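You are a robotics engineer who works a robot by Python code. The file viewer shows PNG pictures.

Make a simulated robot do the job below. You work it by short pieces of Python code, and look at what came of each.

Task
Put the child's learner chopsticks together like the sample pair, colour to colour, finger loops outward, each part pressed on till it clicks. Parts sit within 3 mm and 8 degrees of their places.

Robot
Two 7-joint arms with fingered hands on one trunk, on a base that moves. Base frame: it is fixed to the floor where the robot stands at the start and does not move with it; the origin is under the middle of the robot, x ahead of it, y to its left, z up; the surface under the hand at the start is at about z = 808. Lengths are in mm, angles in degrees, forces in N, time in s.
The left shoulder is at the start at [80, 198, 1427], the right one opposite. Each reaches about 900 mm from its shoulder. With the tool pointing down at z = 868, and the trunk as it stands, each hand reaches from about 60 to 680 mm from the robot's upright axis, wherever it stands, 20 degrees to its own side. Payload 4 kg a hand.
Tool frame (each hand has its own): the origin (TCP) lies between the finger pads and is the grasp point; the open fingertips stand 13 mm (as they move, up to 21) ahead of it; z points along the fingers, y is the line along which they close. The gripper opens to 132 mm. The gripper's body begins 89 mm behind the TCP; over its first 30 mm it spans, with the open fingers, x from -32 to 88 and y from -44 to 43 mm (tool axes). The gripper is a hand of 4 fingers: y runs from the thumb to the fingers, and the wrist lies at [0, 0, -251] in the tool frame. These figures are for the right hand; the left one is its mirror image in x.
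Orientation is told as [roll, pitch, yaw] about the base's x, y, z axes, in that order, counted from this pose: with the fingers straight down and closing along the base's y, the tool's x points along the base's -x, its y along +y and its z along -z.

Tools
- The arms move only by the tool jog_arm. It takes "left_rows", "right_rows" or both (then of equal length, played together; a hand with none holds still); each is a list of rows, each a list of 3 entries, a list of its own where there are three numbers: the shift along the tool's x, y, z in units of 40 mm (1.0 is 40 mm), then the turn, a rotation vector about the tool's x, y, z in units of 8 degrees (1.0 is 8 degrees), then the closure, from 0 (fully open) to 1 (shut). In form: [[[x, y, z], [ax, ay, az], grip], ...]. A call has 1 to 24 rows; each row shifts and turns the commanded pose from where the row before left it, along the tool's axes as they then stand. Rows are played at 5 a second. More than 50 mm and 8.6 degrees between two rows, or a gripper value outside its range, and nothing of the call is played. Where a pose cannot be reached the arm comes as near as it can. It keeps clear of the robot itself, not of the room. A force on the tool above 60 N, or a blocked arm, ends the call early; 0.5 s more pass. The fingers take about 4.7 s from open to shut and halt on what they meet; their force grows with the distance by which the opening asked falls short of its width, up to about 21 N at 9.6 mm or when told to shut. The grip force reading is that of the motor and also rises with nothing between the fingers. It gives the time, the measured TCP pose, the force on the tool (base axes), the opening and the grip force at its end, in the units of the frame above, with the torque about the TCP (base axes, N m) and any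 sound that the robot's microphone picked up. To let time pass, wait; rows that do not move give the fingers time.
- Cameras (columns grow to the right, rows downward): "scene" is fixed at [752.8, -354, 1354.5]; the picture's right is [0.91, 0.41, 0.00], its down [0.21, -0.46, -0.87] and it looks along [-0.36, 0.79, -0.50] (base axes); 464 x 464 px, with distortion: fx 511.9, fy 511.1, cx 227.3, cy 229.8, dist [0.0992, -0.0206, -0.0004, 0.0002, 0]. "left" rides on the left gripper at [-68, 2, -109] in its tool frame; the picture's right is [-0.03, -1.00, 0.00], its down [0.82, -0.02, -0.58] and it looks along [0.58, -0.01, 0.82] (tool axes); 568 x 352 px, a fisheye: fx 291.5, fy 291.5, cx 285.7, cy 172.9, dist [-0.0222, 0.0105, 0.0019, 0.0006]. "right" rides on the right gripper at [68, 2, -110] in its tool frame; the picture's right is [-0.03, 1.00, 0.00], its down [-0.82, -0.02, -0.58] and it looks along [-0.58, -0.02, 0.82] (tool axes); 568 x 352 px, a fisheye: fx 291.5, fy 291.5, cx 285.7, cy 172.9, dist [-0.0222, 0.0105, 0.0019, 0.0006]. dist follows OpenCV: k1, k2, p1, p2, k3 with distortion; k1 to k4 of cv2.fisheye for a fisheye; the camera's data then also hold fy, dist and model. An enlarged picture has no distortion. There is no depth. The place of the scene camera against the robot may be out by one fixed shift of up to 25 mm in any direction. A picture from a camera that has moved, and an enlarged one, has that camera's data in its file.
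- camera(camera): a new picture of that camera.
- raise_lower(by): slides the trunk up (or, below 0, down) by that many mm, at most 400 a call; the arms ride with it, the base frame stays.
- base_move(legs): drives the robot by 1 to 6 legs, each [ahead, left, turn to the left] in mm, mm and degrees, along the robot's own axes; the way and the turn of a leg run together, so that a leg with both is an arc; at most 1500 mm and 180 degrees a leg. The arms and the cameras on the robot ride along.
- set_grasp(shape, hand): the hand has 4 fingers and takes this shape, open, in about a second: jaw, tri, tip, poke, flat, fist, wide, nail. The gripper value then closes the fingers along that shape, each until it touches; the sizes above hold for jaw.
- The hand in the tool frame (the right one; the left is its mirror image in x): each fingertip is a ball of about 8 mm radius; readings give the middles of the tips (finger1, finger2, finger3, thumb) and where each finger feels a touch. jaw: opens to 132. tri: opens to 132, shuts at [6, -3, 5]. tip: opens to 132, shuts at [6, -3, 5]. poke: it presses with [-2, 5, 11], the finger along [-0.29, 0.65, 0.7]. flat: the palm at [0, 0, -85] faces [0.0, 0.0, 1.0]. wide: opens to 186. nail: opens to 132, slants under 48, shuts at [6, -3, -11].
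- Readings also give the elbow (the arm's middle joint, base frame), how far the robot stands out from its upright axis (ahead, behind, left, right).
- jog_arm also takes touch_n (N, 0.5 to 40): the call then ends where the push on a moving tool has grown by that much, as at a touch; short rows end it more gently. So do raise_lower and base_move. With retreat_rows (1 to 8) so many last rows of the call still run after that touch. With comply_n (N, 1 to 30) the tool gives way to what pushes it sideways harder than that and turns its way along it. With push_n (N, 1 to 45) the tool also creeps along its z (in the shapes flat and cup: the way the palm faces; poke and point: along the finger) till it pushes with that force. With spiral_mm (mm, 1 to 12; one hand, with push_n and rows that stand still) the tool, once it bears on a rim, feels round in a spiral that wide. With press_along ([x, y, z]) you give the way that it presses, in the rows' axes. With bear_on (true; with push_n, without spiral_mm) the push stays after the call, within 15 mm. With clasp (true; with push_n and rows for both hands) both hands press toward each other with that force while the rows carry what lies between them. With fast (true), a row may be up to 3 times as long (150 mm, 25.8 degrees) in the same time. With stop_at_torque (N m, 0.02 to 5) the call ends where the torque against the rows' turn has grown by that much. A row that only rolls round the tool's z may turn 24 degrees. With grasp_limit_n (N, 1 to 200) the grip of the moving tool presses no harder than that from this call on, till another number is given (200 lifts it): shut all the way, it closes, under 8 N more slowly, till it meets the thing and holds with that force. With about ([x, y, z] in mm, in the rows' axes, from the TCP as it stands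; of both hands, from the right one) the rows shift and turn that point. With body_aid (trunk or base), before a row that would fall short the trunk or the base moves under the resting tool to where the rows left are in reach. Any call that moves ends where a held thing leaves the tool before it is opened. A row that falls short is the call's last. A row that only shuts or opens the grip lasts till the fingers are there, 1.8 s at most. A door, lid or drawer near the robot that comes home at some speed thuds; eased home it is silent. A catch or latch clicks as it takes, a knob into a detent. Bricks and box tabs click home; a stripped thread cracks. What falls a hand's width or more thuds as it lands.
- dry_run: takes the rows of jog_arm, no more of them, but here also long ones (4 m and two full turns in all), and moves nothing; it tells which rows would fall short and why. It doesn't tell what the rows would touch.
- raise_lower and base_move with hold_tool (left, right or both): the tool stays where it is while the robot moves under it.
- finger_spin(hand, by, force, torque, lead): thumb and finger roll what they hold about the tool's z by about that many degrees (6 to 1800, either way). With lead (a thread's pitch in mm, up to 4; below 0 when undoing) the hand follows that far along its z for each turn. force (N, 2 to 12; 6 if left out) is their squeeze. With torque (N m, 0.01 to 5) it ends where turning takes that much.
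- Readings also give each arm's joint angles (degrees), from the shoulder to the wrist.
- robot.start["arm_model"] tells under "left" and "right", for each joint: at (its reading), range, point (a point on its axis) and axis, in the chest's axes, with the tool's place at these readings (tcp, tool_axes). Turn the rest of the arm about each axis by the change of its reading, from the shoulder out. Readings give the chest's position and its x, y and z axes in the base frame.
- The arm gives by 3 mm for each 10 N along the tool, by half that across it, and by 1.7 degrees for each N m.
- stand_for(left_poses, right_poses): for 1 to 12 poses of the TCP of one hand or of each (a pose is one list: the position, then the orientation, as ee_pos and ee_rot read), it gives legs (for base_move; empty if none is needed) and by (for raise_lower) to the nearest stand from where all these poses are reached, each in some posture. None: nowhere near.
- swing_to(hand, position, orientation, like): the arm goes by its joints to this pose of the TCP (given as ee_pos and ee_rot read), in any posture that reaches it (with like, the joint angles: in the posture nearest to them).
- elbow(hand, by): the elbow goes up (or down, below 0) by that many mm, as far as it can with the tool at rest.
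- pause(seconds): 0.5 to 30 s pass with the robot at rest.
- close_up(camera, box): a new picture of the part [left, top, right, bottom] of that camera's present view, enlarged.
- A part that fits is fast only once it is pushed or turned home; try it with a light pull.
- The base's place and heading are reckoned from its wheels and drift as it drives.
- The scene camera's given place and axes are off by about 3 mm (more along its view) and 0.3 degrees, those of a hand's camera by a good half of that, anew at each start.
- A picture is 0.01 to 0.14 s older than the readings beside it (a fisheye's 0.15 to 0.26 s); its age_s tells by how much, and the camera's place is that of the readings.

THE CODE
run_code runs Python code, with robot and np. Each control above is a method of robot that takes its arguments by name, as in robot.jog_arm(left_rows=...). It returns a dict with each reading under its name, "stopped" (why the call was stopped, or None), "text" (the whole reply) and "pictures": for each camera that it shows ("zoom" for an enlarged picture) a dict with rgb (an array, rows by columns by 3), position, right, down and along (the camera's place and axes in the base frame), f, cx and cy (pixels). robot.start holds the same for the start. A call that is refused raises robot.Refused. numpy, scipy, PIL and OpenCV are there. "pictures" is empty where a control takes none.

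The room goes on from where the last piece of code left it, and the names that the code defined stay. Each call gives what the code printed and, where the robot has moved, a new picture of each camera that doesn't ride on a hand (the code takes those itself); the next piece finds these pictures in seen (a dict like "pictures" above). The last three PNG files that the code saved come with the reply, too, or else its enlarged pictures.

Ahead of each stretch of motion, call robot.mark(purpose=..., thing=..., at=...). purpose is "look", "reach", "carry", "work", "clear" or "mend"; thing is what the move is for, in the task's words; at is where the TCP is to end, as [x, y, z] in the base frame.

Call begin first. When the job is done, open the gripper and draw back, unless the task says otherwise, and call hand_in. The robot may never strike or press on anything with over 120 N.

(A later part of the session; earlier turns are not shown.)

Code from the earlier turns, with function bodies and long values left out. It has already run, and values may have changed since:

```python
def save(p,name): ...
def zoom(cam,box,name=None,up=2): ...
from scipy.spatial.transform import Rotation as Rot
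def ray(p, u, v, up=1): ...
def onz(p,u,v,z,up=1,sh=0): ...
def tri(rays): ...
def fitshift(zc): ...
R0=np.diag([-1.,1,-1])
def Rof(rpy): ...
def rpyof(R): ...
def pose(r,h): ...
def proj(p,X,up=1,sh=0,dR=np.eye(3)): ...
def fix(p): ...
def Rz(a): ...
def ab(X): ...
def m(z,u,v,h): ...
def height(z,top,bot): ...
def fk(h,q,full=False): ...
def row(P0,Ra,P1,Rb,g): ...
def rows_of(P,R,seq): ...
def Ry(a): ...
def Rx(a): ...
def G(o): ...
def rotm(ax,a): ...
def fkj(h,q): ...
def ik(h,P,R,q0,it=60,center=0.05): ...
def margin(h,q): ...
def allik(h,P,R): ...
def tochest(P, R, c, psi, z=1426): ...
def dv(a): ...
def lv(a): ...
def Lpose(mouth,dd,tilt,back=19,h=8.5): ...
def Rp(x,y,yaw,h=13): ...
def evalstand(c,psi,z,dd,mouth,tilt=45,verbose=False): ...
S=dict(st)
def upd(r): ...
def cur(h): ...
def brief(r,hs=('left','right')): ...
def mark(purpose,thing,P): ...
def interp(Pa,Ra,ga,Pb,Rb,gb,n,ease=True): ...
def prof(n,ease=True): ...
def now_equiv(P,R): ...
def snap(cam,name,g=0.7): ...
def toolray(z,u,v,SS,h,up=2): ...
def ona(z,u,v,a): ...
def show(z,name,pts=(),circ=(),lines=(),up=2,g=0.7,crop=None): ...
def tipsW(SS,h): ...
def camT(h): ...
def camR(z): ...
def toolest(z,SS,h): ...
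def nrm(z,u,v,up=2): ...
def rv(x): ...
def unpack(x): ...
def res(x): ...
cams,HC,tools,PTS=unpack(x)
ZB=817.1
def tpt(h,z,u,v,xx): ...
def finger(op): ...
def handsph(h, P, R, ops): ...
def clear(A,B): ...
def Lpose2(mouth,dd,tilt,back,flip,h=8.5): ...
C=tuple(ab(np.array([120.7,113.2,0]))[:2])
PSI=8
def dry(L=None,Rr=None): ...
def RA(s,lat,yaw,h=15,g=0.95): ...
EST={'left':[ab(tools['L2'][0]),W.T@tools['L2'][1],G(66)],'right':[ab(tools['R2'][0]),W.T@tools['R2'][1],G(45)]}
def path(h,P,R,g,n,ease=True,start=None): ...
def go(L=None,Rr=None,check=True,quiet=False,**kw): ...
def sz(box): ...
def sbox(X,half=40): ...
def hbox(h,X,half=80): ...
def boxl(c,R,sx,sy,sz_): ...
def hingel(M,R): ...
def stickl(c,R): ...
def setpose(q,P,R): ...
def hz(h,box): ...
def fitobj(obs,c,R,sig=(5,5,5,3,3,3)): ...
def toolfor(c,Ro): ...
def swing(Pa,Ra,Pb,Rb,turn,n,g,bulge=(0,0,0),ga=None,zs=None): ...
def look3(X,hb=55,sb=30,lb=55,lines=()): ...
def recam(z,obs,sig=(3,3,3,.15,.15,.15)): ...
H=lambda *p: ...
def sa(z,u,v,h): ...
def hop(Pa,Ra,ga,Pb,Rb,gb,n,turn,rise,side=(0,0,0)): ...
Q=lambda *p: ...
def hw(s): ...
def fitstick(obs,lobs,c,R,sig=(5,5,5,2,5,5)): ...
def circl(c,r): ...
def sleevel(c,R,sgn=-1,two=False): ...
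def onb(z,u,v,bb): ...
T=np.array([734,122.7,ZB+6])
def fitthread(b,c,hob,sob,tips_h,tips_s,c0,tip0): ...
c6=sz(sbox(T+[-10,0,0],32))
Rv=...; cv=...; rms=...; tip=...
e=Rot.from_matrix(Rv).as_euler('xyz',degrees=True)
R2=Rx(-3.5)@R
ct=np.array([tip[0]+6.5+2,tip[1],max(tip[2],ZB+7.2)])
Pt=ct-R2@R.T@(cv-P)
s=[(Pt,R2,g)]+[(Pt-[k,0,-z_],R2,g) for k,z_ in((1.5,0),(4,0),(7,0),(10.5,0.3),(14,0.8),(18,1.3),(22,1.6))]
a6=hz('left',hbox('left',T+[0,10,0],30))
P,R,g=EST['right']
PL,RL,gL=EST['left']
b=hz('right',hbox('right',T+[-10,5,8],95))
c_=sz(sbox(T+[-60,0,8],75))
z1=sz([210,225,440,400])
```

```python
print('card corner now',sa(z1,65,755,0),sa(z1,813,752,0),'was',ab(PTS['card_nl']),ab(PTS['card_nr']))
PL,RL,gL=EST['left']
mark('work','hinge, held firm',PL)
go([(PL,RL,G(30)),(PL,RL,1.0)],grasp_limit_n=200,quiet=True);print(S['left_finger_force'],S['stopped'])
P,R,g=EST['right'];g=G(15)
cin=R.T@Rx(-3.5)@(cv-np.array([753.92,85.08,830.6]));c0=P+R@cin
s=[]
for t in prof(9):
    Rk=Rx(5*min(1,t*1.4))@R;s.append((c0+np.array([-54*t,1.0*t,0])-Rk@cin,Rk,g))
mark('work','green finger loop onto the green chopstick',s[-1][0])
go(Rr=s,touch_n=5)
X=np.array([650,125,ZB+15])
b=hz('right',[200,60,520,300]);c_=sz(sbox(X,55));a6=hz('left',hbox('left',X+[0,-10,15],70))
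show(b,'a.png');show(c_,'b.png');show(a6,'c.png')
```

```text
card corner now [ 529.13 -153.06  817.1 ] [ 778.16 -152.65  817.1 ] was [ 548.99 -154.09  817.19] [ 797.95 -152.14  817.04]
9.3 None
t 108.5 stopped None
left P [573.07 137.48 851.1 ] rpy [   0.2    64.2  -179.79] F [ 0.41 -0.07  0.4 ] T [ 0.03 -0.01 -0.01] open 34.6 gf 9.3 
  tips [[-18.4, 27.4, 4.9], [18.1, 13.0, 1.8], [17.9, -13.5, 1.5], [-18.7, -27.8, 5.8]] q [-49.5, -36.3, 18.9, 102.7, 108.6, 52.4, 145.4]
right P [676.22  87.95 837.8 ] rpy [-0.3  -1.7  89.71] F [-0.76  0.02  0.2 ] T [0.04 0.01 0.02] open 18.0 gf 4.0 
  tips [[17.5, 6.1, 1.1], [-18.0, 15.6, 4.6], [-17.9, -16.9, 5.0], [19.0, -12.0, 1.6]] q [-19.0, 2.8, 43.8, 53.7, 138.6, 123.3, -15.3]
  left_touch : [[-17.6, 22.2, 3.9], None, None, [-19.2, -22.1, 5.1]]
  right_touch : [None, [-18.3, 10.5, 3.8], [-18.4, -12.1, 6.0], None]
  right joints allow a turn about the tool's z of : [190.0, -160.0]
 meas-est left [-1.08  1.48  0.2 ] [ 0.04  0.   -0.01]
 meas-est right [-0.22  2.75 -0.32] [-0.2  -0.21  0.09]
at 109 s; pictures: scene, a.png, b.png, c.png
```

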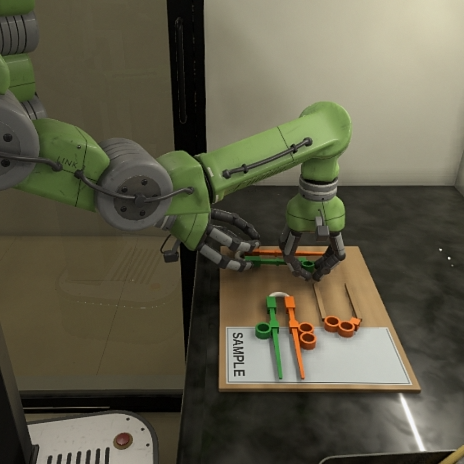

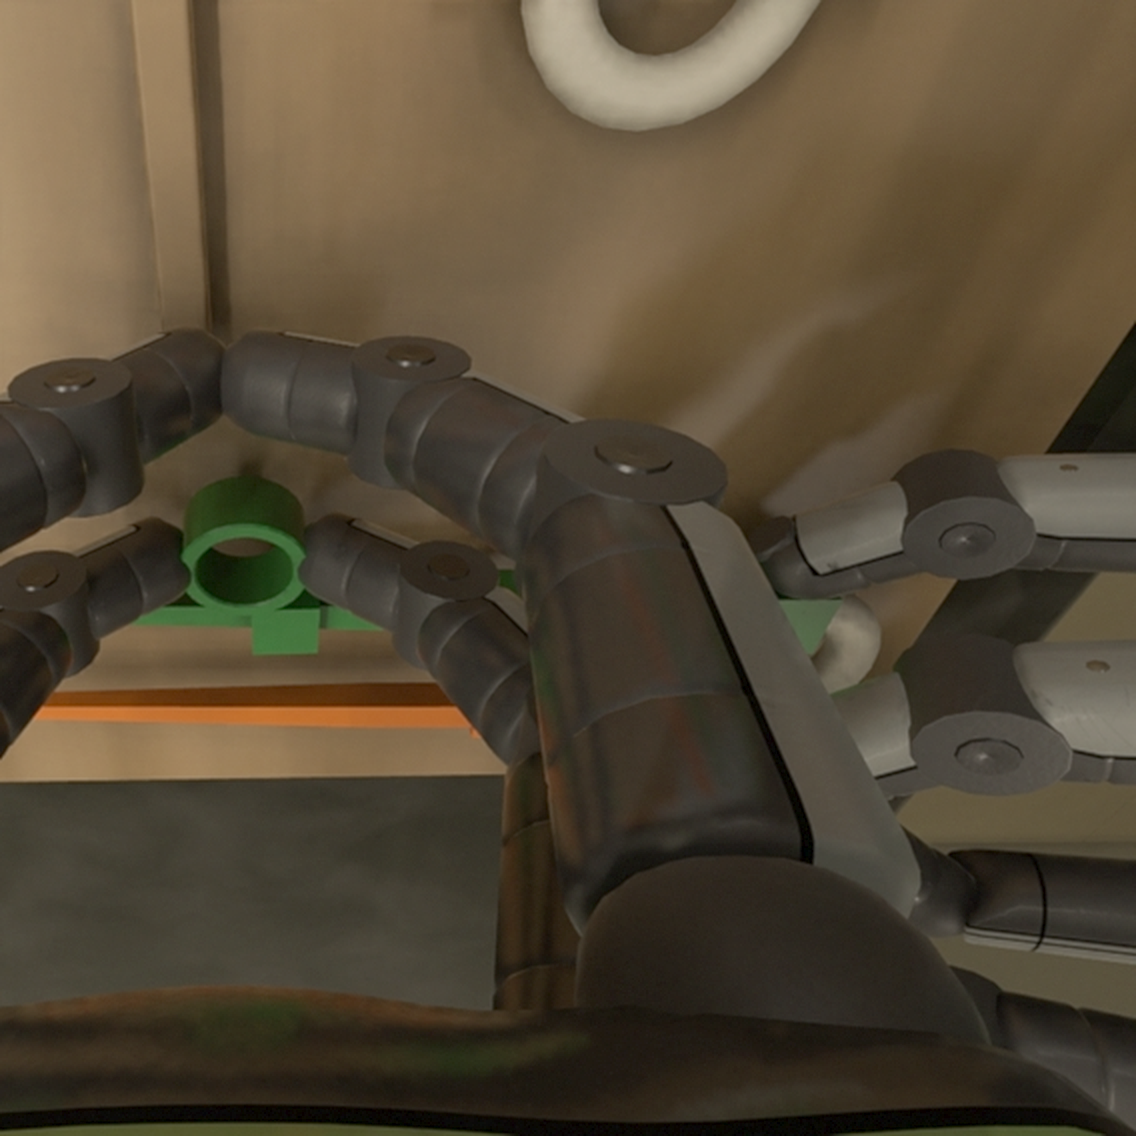

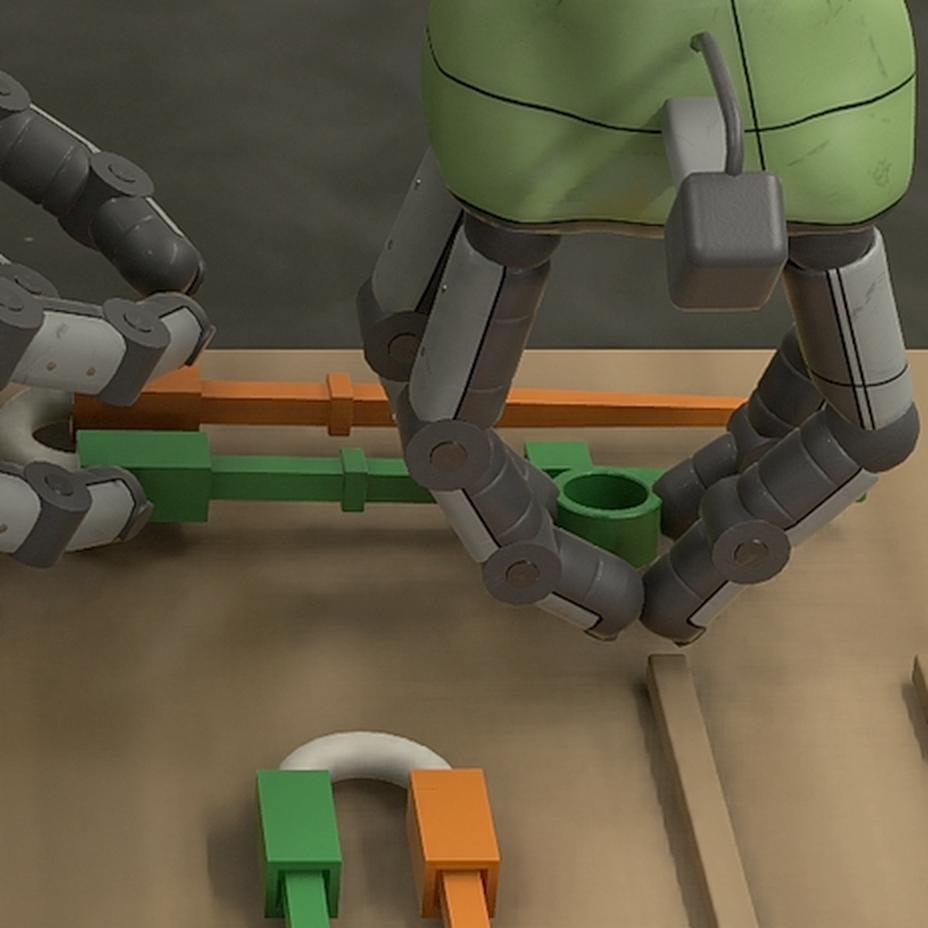

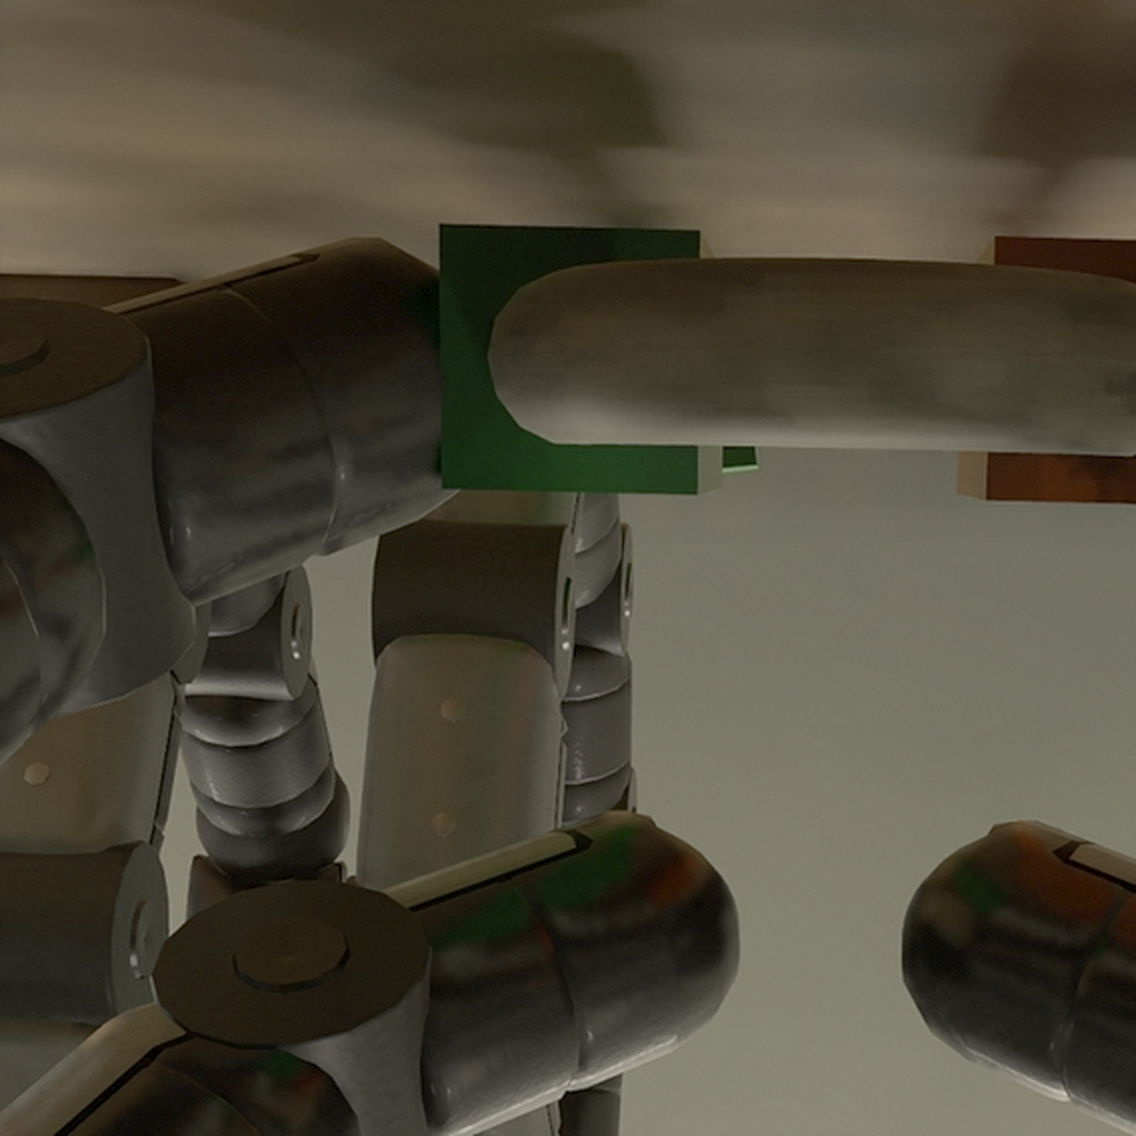

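```python
P,R,g=EST['right'];PL,RL,gL=EST['left']
sR=[(P+np.array([-20*t,0.3*t,-6.3*max(0,(t-0.3)/0.7)]),R,g) for t in prof(6)]
sL=[(PL+np.array([0,0,-8.4*max(0,(t-0.3)/0.7)]),RL,gL) for t in prof(6)]
mark('work','green finger loop onto the green chopstick',sR[-1][0])
go(sL,sR)
X=np.array([625,125,ZB+15])
def look4():
    b=hz('right',[220,100,500,280]);c_=sz(sbox(X,50));a6=hz('left',hbox('left',X+[0,-15,20],80))
    show(b,'a.png',crop=(0,200,1136,900));show(c_,'b.png',crop=(0,100,928,750));show(a6,'c.png');return a6,b,c_
a,b,c_=look4()
```

```text
t 110.4 stopped None
left P [574.8  136.69 843.1 ] rpy [   0.1    64.2  -179.79] F [-0.46  0.21 -0.1 ] T [0.02 0.04 0.06] open 34.6 gf 9.9 
  tips [[-18.4, 27.4, 4.9], [18.1, 13.0, 1.8], [17.9, -13.5, 1.5], [-18.7, -27.8, 5.8]] q [-49.5, -35.4, 18.1, 101.5, 107.7, 51.7, 147.1]
right P [655.4   87.11 832.7 ] rpy [-0.3  -1.7  89.71] F [ 1.49 -1.56  0.  ] T [ 0.02 -0.03  0.  ] open 19.9 gf 12.2 
  tips [[18.4, 10.5, 3.1], [-18.5, 16.6, 5.1], [-17.9, -16.9, 5.0], [18.9, -14.4, 4.4]] q [-20.4, -1.3, 45.0, 56.9, 138.3, 123.7, -14.1]
  left_touch : [[-18.2, 22.5, 4.9], None, None, [-19.0, -23.2, 5.7]]
  right_touch : [None, [-17.8, 11.0, 4.6], [-17.5, -11.7, 4.9], None]
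  left joints allow a turn about the tool's z of : [340.0, -20.0]
  right joints allow a turn about the tool's z of : [190.0, -160.0]
 meas-est left [0.65 0.69 0.6 ] [0.09 0.   0.08]
 meas-est right [-1.04  1.61  0.88] [-0.2  -0.21  0.09]
at 110 s; pictures: scene, a.png, b.png, c.png
```

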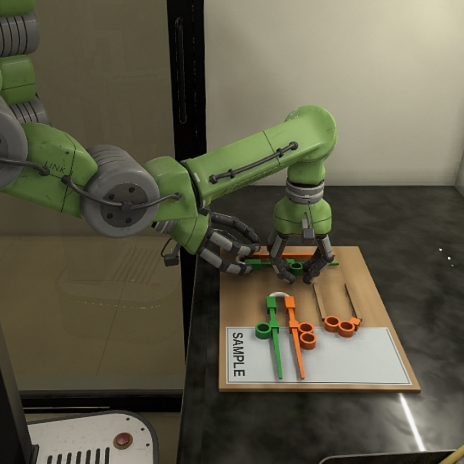

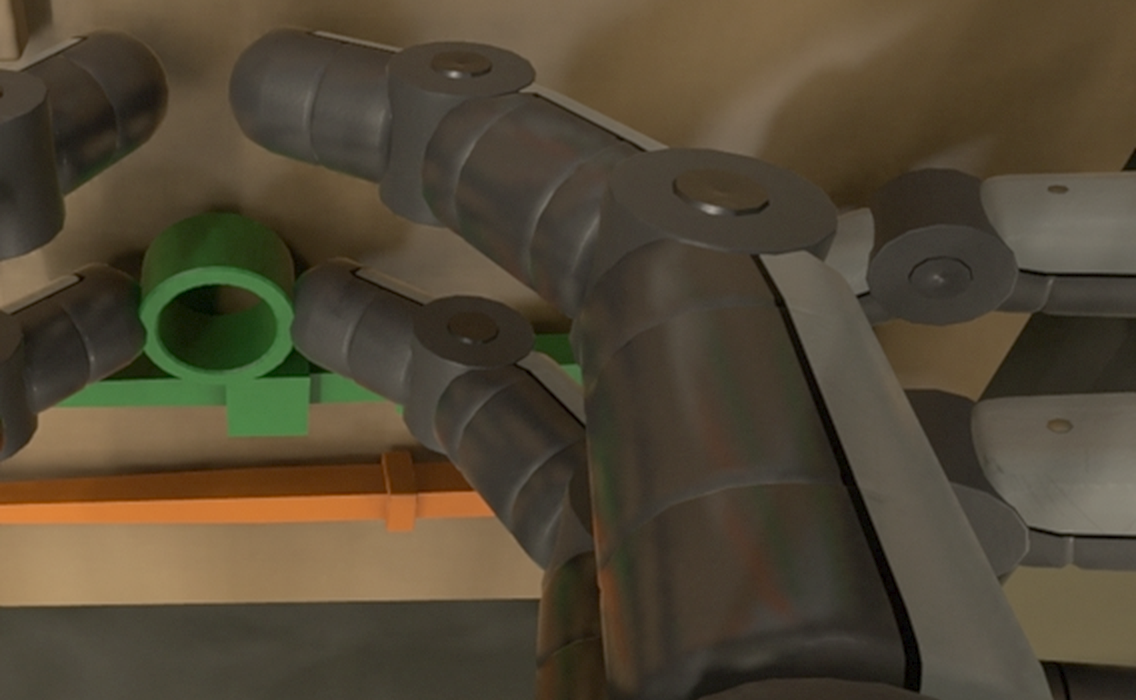

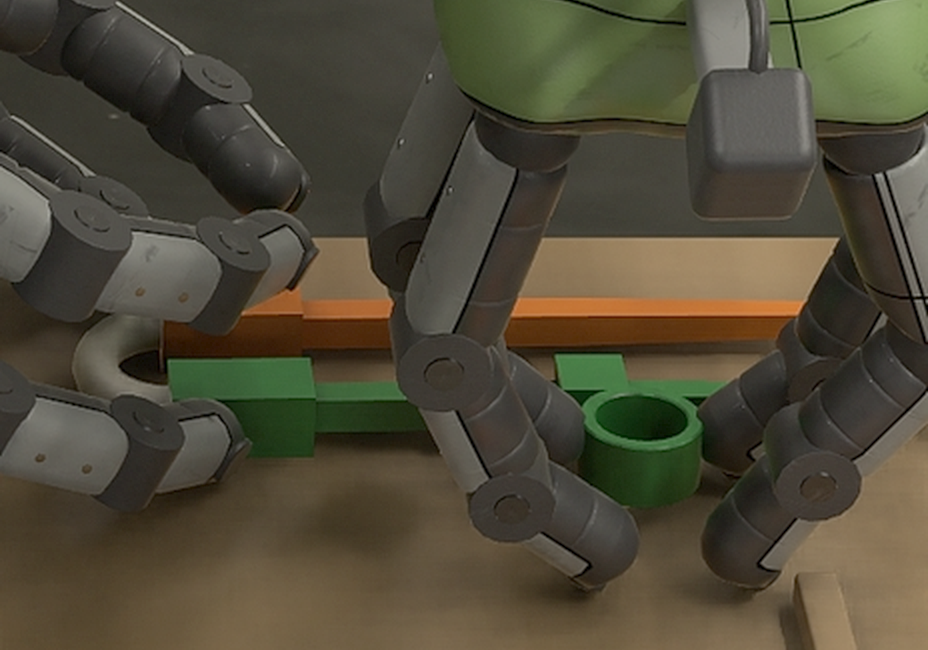

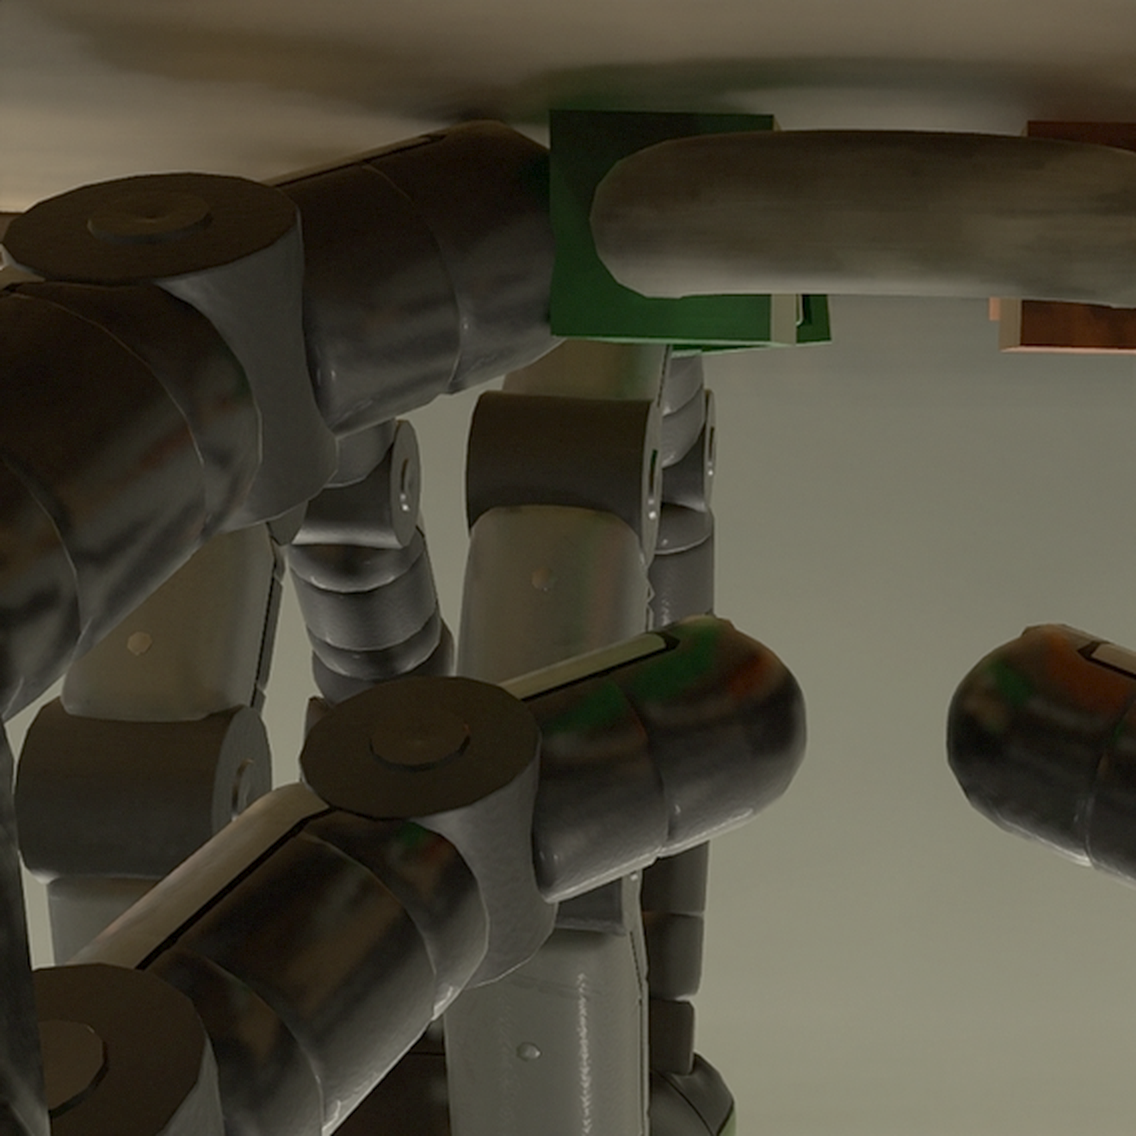

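```python
PL,RL,gL=EST['left']
mark('work','hinge, held on the board',PL+[0,0,-1.8])
go([(PL+[0,0,-1.0],RL,1.0),(PL+[0,0,-1.8],RL,1.0)],quiet=True);print(S['left_finger_force'],S['left_ft_force'],S['stopped'])
P,R,g=EST['right']
Pm,Rm=cur('right')
print('clear',[clear(handsph('left',*cur('left'),(u,38)),handsph('right',Pm+[-16,-1,0],Rm,(9,18))) for u in(0,10)])
s=[(P+np.array([-k,-min(1.2,k*0.3),-0.04*k]),R,g) for k in(1.5,4,7,10,12.5,15,17,19)]
mark('work','green finger loop onto the green chopstick',s[-1][0])
go(Rr=s,touch_n=14)
a,b,c_=look4()
```

```text
19.9 [-1.2, 0.4, 5.7] None
clear [np.float64(4.635989348279839), np.float64(4.116146033617252)]
t 113.4 stopped None
left P [573.82 135.49 843.8 ] rpy [   0.6    64.3  -179.49] F [-1.28 -0.4   4.7 ] T [-0.06  0.04  0.  ] open 33.7 gf 21.3 
  tips [[-17.9, 26.5, 5.7], [18.9, 5.9, -1.9], [17.8, -6.1, -1.9], [-18.6, -27.2, 5.0]] q [-49.3, -35.4, 17.9, 101.4, 107.8, 51.1, 147.4]
right P [637.75  85.04 832.1 ] rpy [-0.4  -1.7  89.71] F [ 3.3  -0.95  0.6 ] T [ 0.   -0.02 -0.05] open 20.9 gf 10.6 
  tips [[18.3, 12.9, 3.3], [-18.3, 16.6, 4.1], [-18.5, -20.3, 5.4], [18.9, -15.9, 4.0]] q [-21.3, -5.6, 46.9, 60.3, 137.5, 125.1, -13.9]
  left_touch : [[-18.7, 21.9, 6.4], None, None, [-17.9, -21.8, 5.3]]
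  right_touch : [None, [-17.5, 8.6, 4.6], [-19.2, -13.9, 5.3], None]
  right joints allow a turn about the tool's z of : [190.0, -160.0]
  heard : snap
 meas-est left [-0.34 -0.5   3.1 ] [-0.13 -0.1  -0.07]
 meas-est right [0.31 0.74 1.04] [-0.2  -0.31  0.09]
at 113 s; pictures: scene, a.png, b.png, c.png
```

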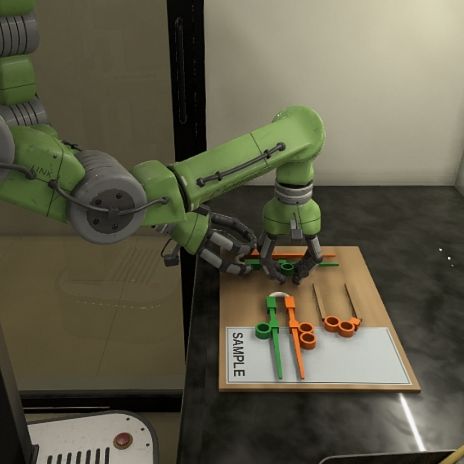

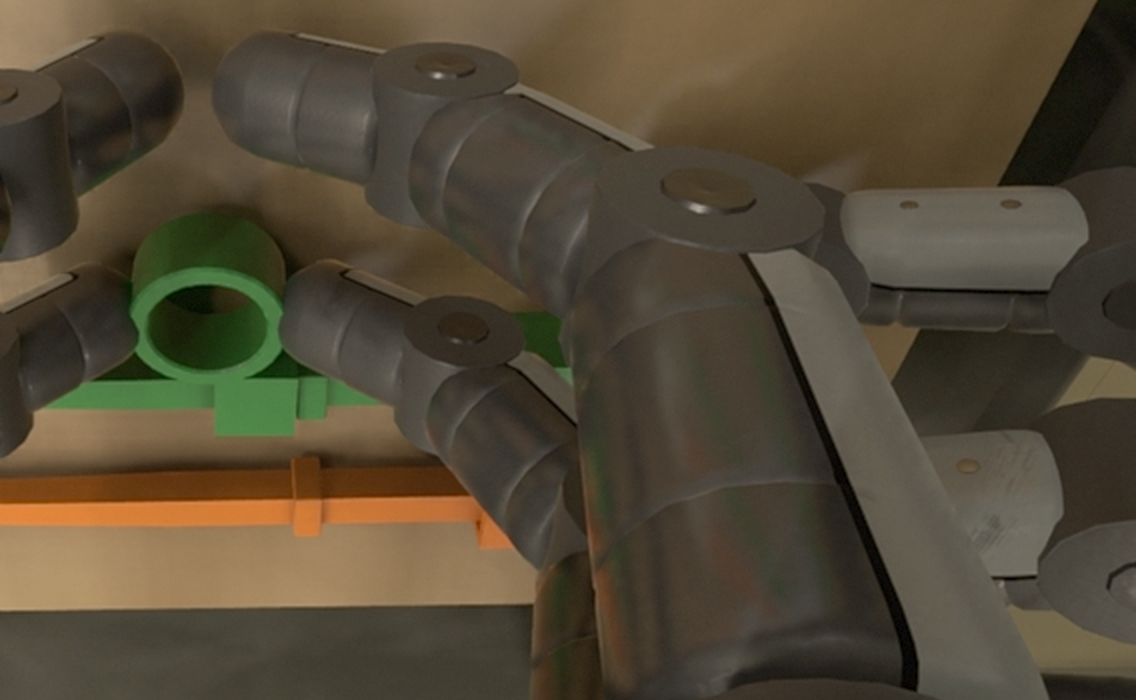

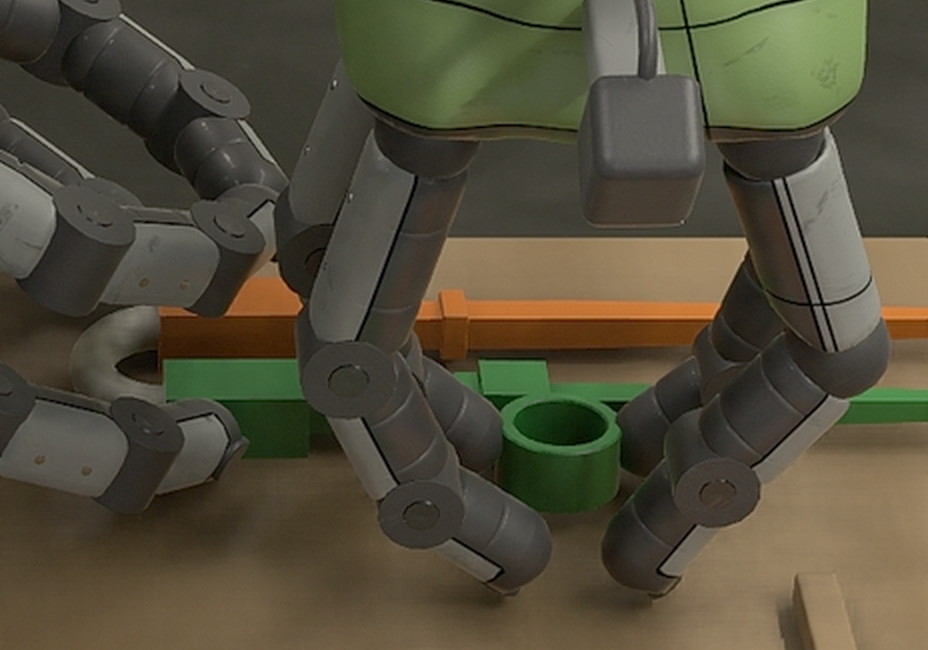

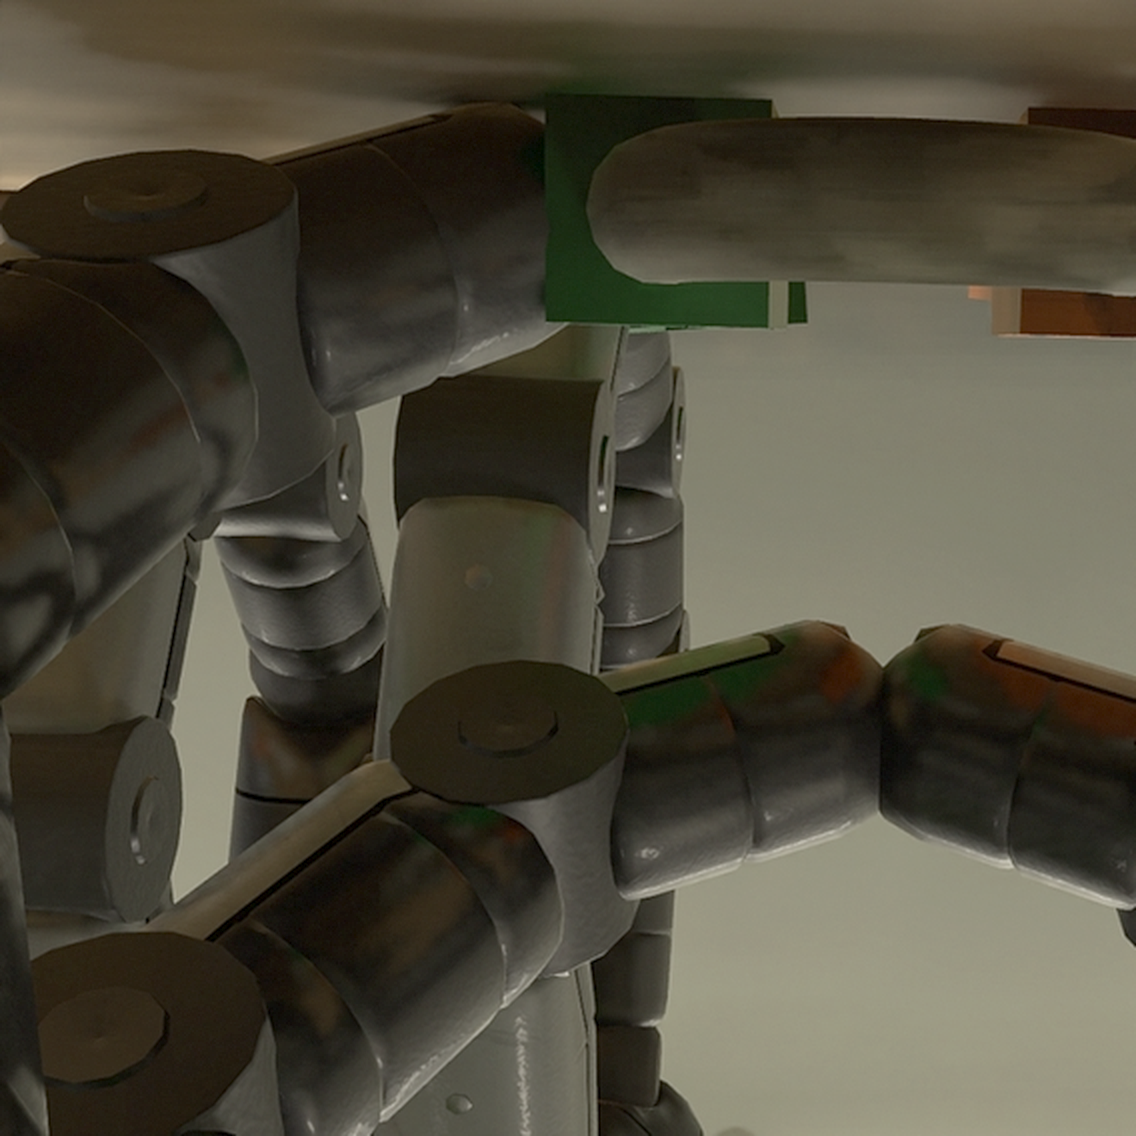

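```python
P,R,g=EST['right']
s=[(P+np.array([k,0,0]),R,g) for k in(2,5,8,10)]
mark('work','green finger loop, light pull',s[-1][0])
go(Rr=s)
a=hz('left',hbox('left',[630,122,ZB+12],26));show(a,'c.png')
b=hz('right',hbox('right',[630,120,ZB+10],50));show(b,'a.png')
```

```text
t 114.7 stopped None
left P [575.12 136.43 842.5 ] rpy [   0.6    64.4  -179.39] F [ 2.8  -0.61  2.5 ] T [-0.04 -0.01  0.08] open 33.6 gf 20.7 
  tips [[-18.1, 26.4, 5.2], [18.9, 5.9, -1.9], [17.8, -6.1, -1.9], [-18.6, -27.2, 5.0]] q [-49.2, -35.2, 17.9, 101.3, 107.7, 51.1, 147.5]
right P [644.24  87.47 831.8 ] rpy [ 0.1  -1.6  89.81] F [-4.1   0.88  1.2 ] T [-0.02  0.08  0.08] open 18.7 gf 2.7 
  tips [[17.6, 4.2, 0.0], [-17.9, 19.0, 4.7], [-18.2, -14.6, 2.6], [18.7, -8.6, 1.4]] q [-20.8, -3.4, 45.9, 58.5, 138.0, 124.6, -14.4]
  left_touch : [[-18.8, 22.6, 4.9], None, None, [-17.8, -21.6, 5.4]]
  right_touch : [None, [-18.5, 13.8, 4.1], [-18.3, -9.5, 2.4], None]
  right joints allow a turn about the tool's z of : [190.0, -160.0]
 meas-est left [0.97 0.44 1.8 ] [-0.13 -0.2   0.03]
 meas-est right [-3.2   3.17  0.74] [-0.3   0.19  0.21]
at 115 s; pictures: scene, c.png, a.png
```

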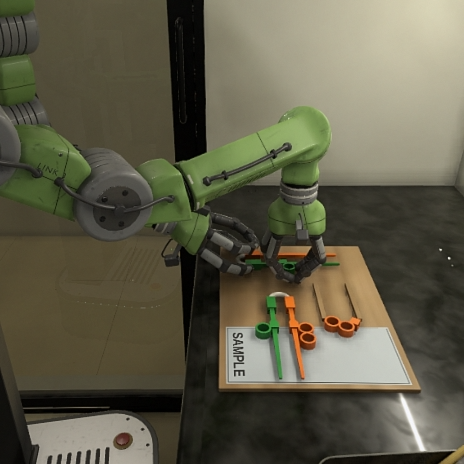

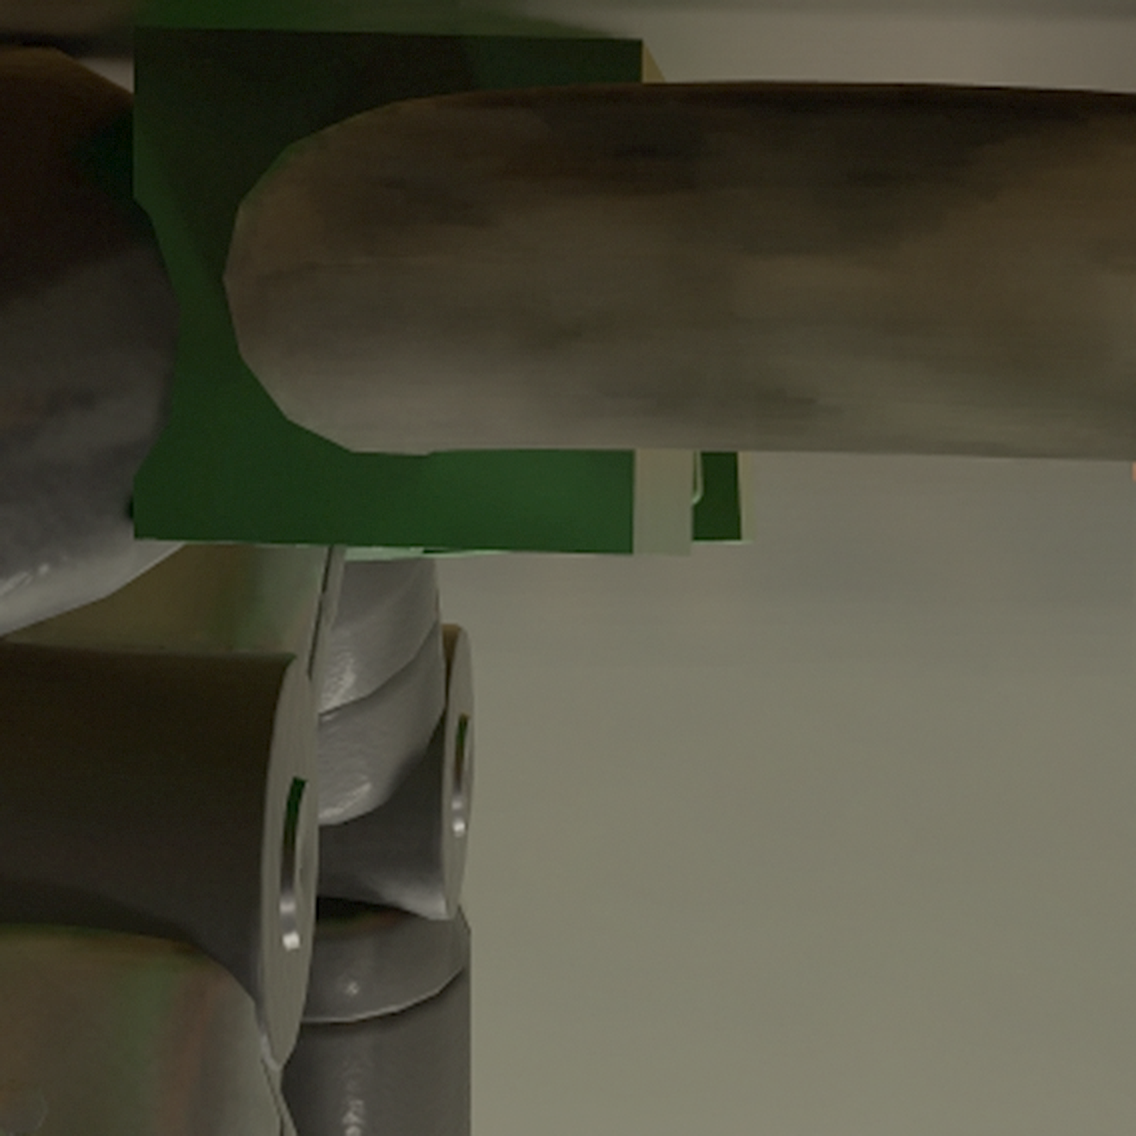

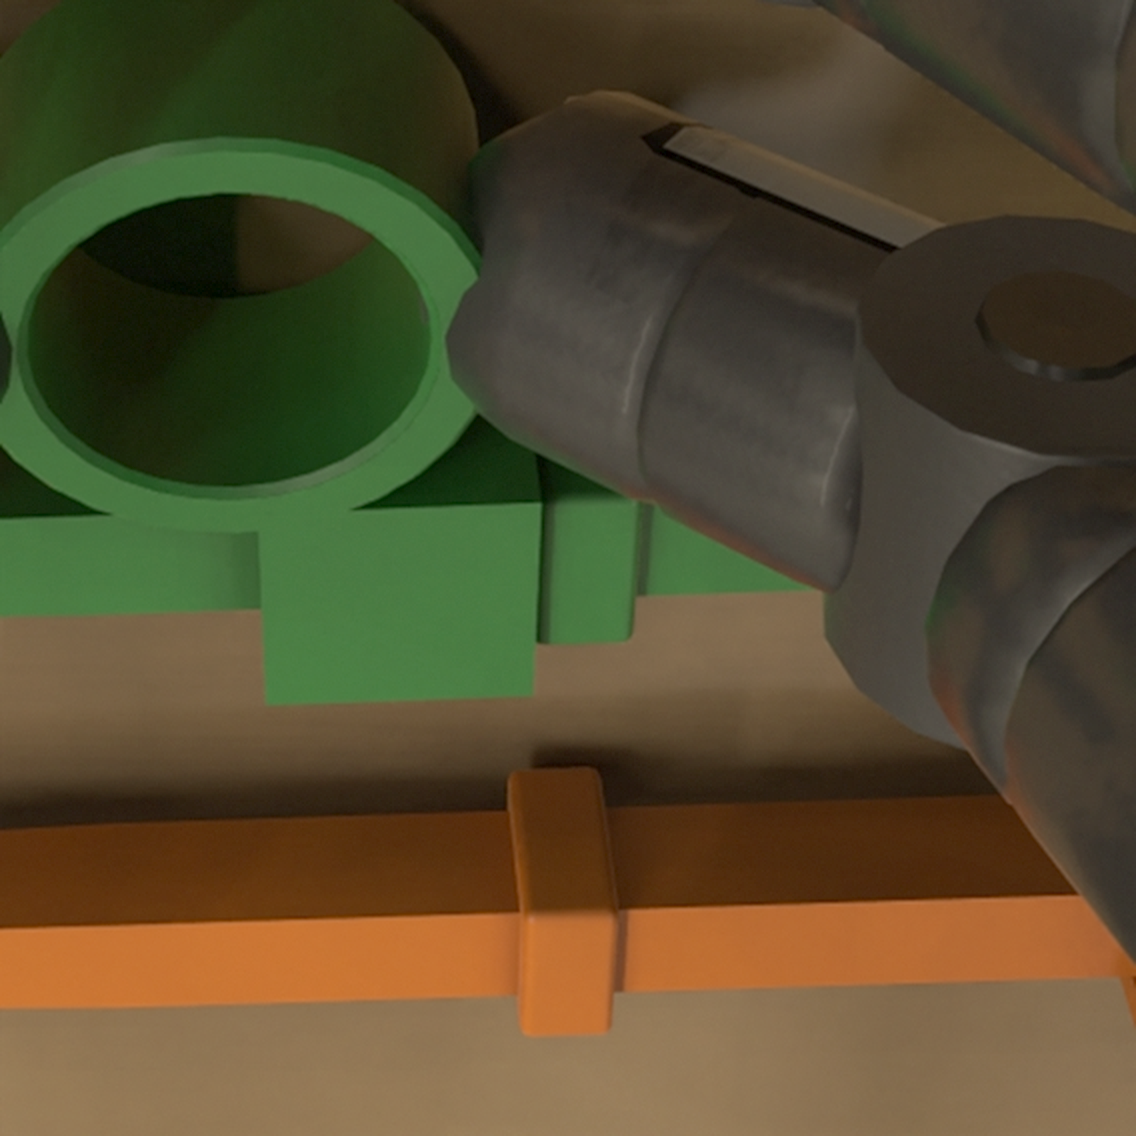

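```python
zo=sz(sbox([705,-42,ZB+8],26))
r1=np.array([730.9-19.8,-50.65,ZB+13]);r2=np.array([711.68-19.8,-39.86,ZB+13])
show(zo,'a.png',lines=circl(r1,11.7)+circl(r2,11.7))
DV=np.degrees(np.arctan2(*(r2-r1)[1::-1]));print(DV)
pin=np.array([18,0,5.]);mid=(r1+r2)/2
Rp_=Rz(DV+5+90)@R0@Ry(-4);assert (Rp_@[-36,0,0])[2]>0
Pp=np.array([mid[0],mid[1],ZB+9.8])-Rp_@pin
P,R,g=EST['right']
seq=[(P+[0,0,40],R,G(30))]+swing(P+[0,0,40],R,Pp+[0,0,20],Rp_,-204,4,G(56))+[(Pp,Rp_,G(56))]
Ra=Rz(-DV)@Rp_
def oa(xs,h=11): return np.array([xs+18.5,152.3+17.3,ZB+h])-Ra@pin
seq+=swing(Pp+[0,0,20],Rp_,oa(746,30),Ra,209,4,0.7)+[(oa(746),Ra,.7),(oa(690),Ra,.7),(oa(640),Ra,.7),(oa(626),Ra,.7)]
print(dry(None,seq))
print('clear',[clear(handsph('left',*cur('left'),(u,38)),handsph('right',oa(632),Ra,(41,33))) for u in(0,10)])
```

```text
150.69039058999584
every row is in reach
clear [np.float64(8.696728211770589), np.float64(5.7931566670853485)]
at 115 s; pictures: scene, a.png
```

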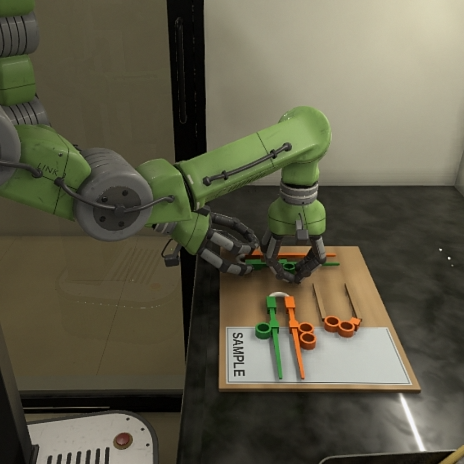

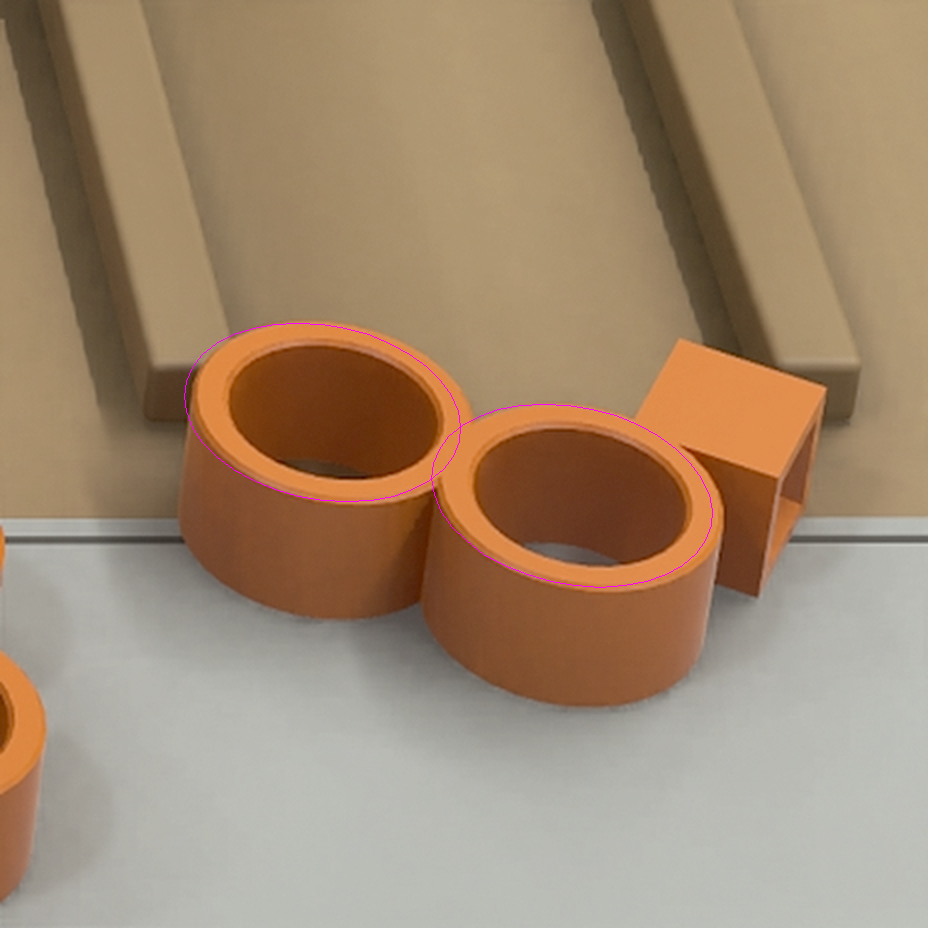

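```python
r1=r1+[0.7,0,0];r2=r2+[0.7,0,0];mid=(r1+r2)/2
OBS=np.array([[*(np.array([cx_-19.4,cy_,ZB+12.5])+11*dv(t)),0.7] for cx_,cy_ in((669.1,-55.5),(669.4,-77.8)) for t in range(0,360,15)]+[[aa-19.4,bb,ZB+5.3,0.5] for aa in(699.2,705,754.8,760.6) for bb in np.arange(-25,69,2)])
def withnails(A,P,R,ops):
    ex=[[*(P+R@np.array([xx+dx,sg*(8+op/2),13.2])),1.2] for xx,op in zip((18,-18),ops) for sg in(1,-1) for dx in(-4,4)]
    return np.vstack([A,ex])
for side,yaw0,px in(('inward',90,18),('outward',90,-18)):
  for ph in(0,5,10):
    for tl_ in(15,20,24,28):
        Rk=Rz(DV+ph+yaw0)@R0@Ry(-tl_*np.sign(px));pn=np.array([px,0,5.]);Pk=np.array([mid[0],mid[1],ZB+10.3])-Rk@pn
        c1=min(clear(withnails(handsph('right',Pk,Rk,(o_,o_)),Pk,Rk,(o_,o_)),OBS) for o_ in(53,46,41))
        Rq=Rz(-DV)@Rk;Pq=np.array([632+18.5,152.3+17.3,ZB+10.5])-Rq@pn
        c2_=clear(handsph('left',*cur('left'),(0,38)),handsph('right',Pq,Rq,(41,33) if px>0 else (33,41)))
        print(side,ph,tl_,'pick',round(c1,1),'press',round(c2_,1))
```

```text
inward 0 15 pick -1.5 press 5.3
inward 0 20 pick -0.2 press 3.2
inward 0 24 pick -0.1 press 1.5
inward 0 28 pick -0.1 press 0.2
inward 5 15 pick -1.5 press 4.7
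inward 5 20 pick 0.2 press 3.1
inward 5 24 pick 1.9 press 2.2
inward 5 28 pick 2.0 press 1.5
inward 10 15 pick -0.9 press 4.3
inward 10 20 pick 0.4 press 3.6
inward 10 24 pick 1.9 press 3.3
inward 10 28 pick 4.0 press 3.4
outward 0 15 pick -0.1 press 6.1
outward 0 20 pick -0.1 press 6.8
outward 0 24 pick -0.4 press 7.3
outward 0 28 pick -0.5 press 7.9
outward 5 15 pick 2.0 press 9.0
outward 5 20 pick 1.3 press 9.0
outward 5 24 pick 0.7 press 9.3
outward 5 28 pick 0.2 press 9.4
outward 10 15 pick 3.7 press 9.8
outward 10 20 pick 3.7 press 10.5
outward 10 24 pick 3.1 press 11.4
outward 10 28 pick 2.7 press 11.5
at 115 s; pictures: none, as the robot has not moved
```

```python
ZC=S['chest position'][2];print(ZC)
P,R,g=EST['right']
for ph,tl_,px in((8,26,18),(10,26,18),(10,22,-18)):
    pin=np.array([px,0,5.]);Rp_=Rz(DV+ph+90)@R0@Ry(-tl_*np.sign(px));Pp=np.array([mid[0],mid[1],ZB+10.3])-Rp_@pin;Ra=Rz(-DV)@Rp_
    for q7 in(160,-160): print(ph,tl_,px,[(ik('right',*tochest(p_,r_,C,PSI,ZC),[-5,10,40,50,140,110,q],60)) for p_,r_,q in((Pp,Rp_,q7),)])
    print(ik('right',*tochest(oa(746),Ra,C,PSI,ZC),[-5,10,40,50,140,110,0],60),ik('right',*tochest(oa(630),Ra,C,PSI,ZC),[-5,10,40,50,140,110,0],60))
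    for turn in(-201,159):
        seq=[(P+[0,0,40],R,G(30))]+swing(P+[0,0,40],R,Pp+[0,0,20],Rp_,turn,5,G(56))+[(Pp,Rp_,G(56))]
        seq+=swing(Pp+[0,0,20],Rp_,oa(746,30),Ra,209 if turn<0 else -151,5,0.7)+[(oa(746),Ra,.7),(oa(690),Ra,.7),(oa(640),Ra,.7),(oa(626),Ra,.7)]
        print(turn,dry(None,seq))
```

```text
1327.9
8 26 18 [(array([-12.45,  22.71,  17.08,  56.54,  98.4 , 148.7 , 155.61]), np.float64(1.0973716594176205e-15))]
8 26 18 [(array([ -12.43,   15.52,   62.04,    2.  ,  121.37,  117.46, -172.  ]), np.float64(0.10348728405056692))]
(array([-13.78,  43.4 ,  -3.68,  51.18, 164.  , 102.43, -19.05]), np.float64(0.23169291514416782)) (array([-19.39,  16.74,   5.75,  81.71, 164.  , 116.21, -15.29]), np.float64(0.04207671623049516))
-201 right hand would fall short: row 11, 12, 13, 14, 15, 16 (row 11: joint 3, 5 at its end (1 is at the shoulder); short by 4.0 mm and 3.0 degrees; another posture of the arm reaches the last pose; with body_aid the robot looks for a place from which the rows are in reach)
159 right hand would fall short: row 6, 7, 10, 11, 12, 13, 14, 15, 16 (row 6: joint 4, 7 at its end (1 is at the shoulder); short by 10.0 mm and 11.0 degrees; another posture of the arm reaches the last pose; with body_aid the robot looks for a place from which the rows are in reach)
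10 26 18 [(array([-12.7 ,  21.77,  18.01,  56.73,  98.74, 147.67, 154.62]), np.float64(5.442290361442319e-16))]
10 26 18 [(array([ -12.65,   14.65,   63.32,    2.  ,  121.42,  116.49, -172.  ]), np.float64(0.132087556192086))]
(array([-13.7 ,  44.49,  -3.96,  49.62, 164.  , 102.71, -21.39]), np.float64(0.23385106933755956)) (array([-19.26,  17.21,   5.96,  80.74, 164.  , 117.09, -17.79]), np.float64(0.03874036826069423))
-201 right hand would fall short: row 11, 12, 13, 14, 15, 16 (row 11: joint 5 at its end (1 is at the shoulder); short by 9.0 mm and 7.0 degrees; another posture of the arm reaches the last pose; with body_aid the robot looks for a place from which the rows are in reach)
159 right hand would fall short: row 6, 7, 8, 10, 11, 12, 13, 14, 15, 16 (row 6: joint 4, 7 at its end (1 is at the shoulder); short by 12.0 mm and 12.0 degrees; another posture of the arm reaches the last pose; with body_aid the robot looks for a place from which the rows are in reach)
10 22 -18 [(array([  6.23,  11.01,   4.93,  92.  , 157.99, 123.04, 163.31]), np.float64(7.122215799446156e-16))]
10 22 -18 [(array([   6.29,  -16.8 ,   67.5 ,   42.82,  164.  ,  102.39, -172.  ]), np.float64(0.3451170374867355))]
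(array([-29.9 ,  45.76,   7.86,  33.67, 123.47, 118.03, -11.06]), np.float64(0.08874083340320596)) (array([-37.59,  23.75,  33.83,  31.09, 116.99, 126.71, -10.96]), np.float64(1.1642190052440542e-15))
-201 right hand would fall short: row 10, 11, 12, 13, 14 (row 10: the arm is stretched; short by 16.0 mm and 17.0 degrees; another posture of the arm reaches the last pose; with body_aid the robot looks for a place from which the rows are in reach)
159 right hand would fall short: row 6, 7, 8, 12, 13 (row 6: joint 5, 7 at its end (1 is at the shoulder); short by 12.0 mm and 15.0 degrees; another posture of the arm reaches the last pose; with body_aid the robot looks for a place from which the rows are in reach)
at 115 s; pictures: scene
```

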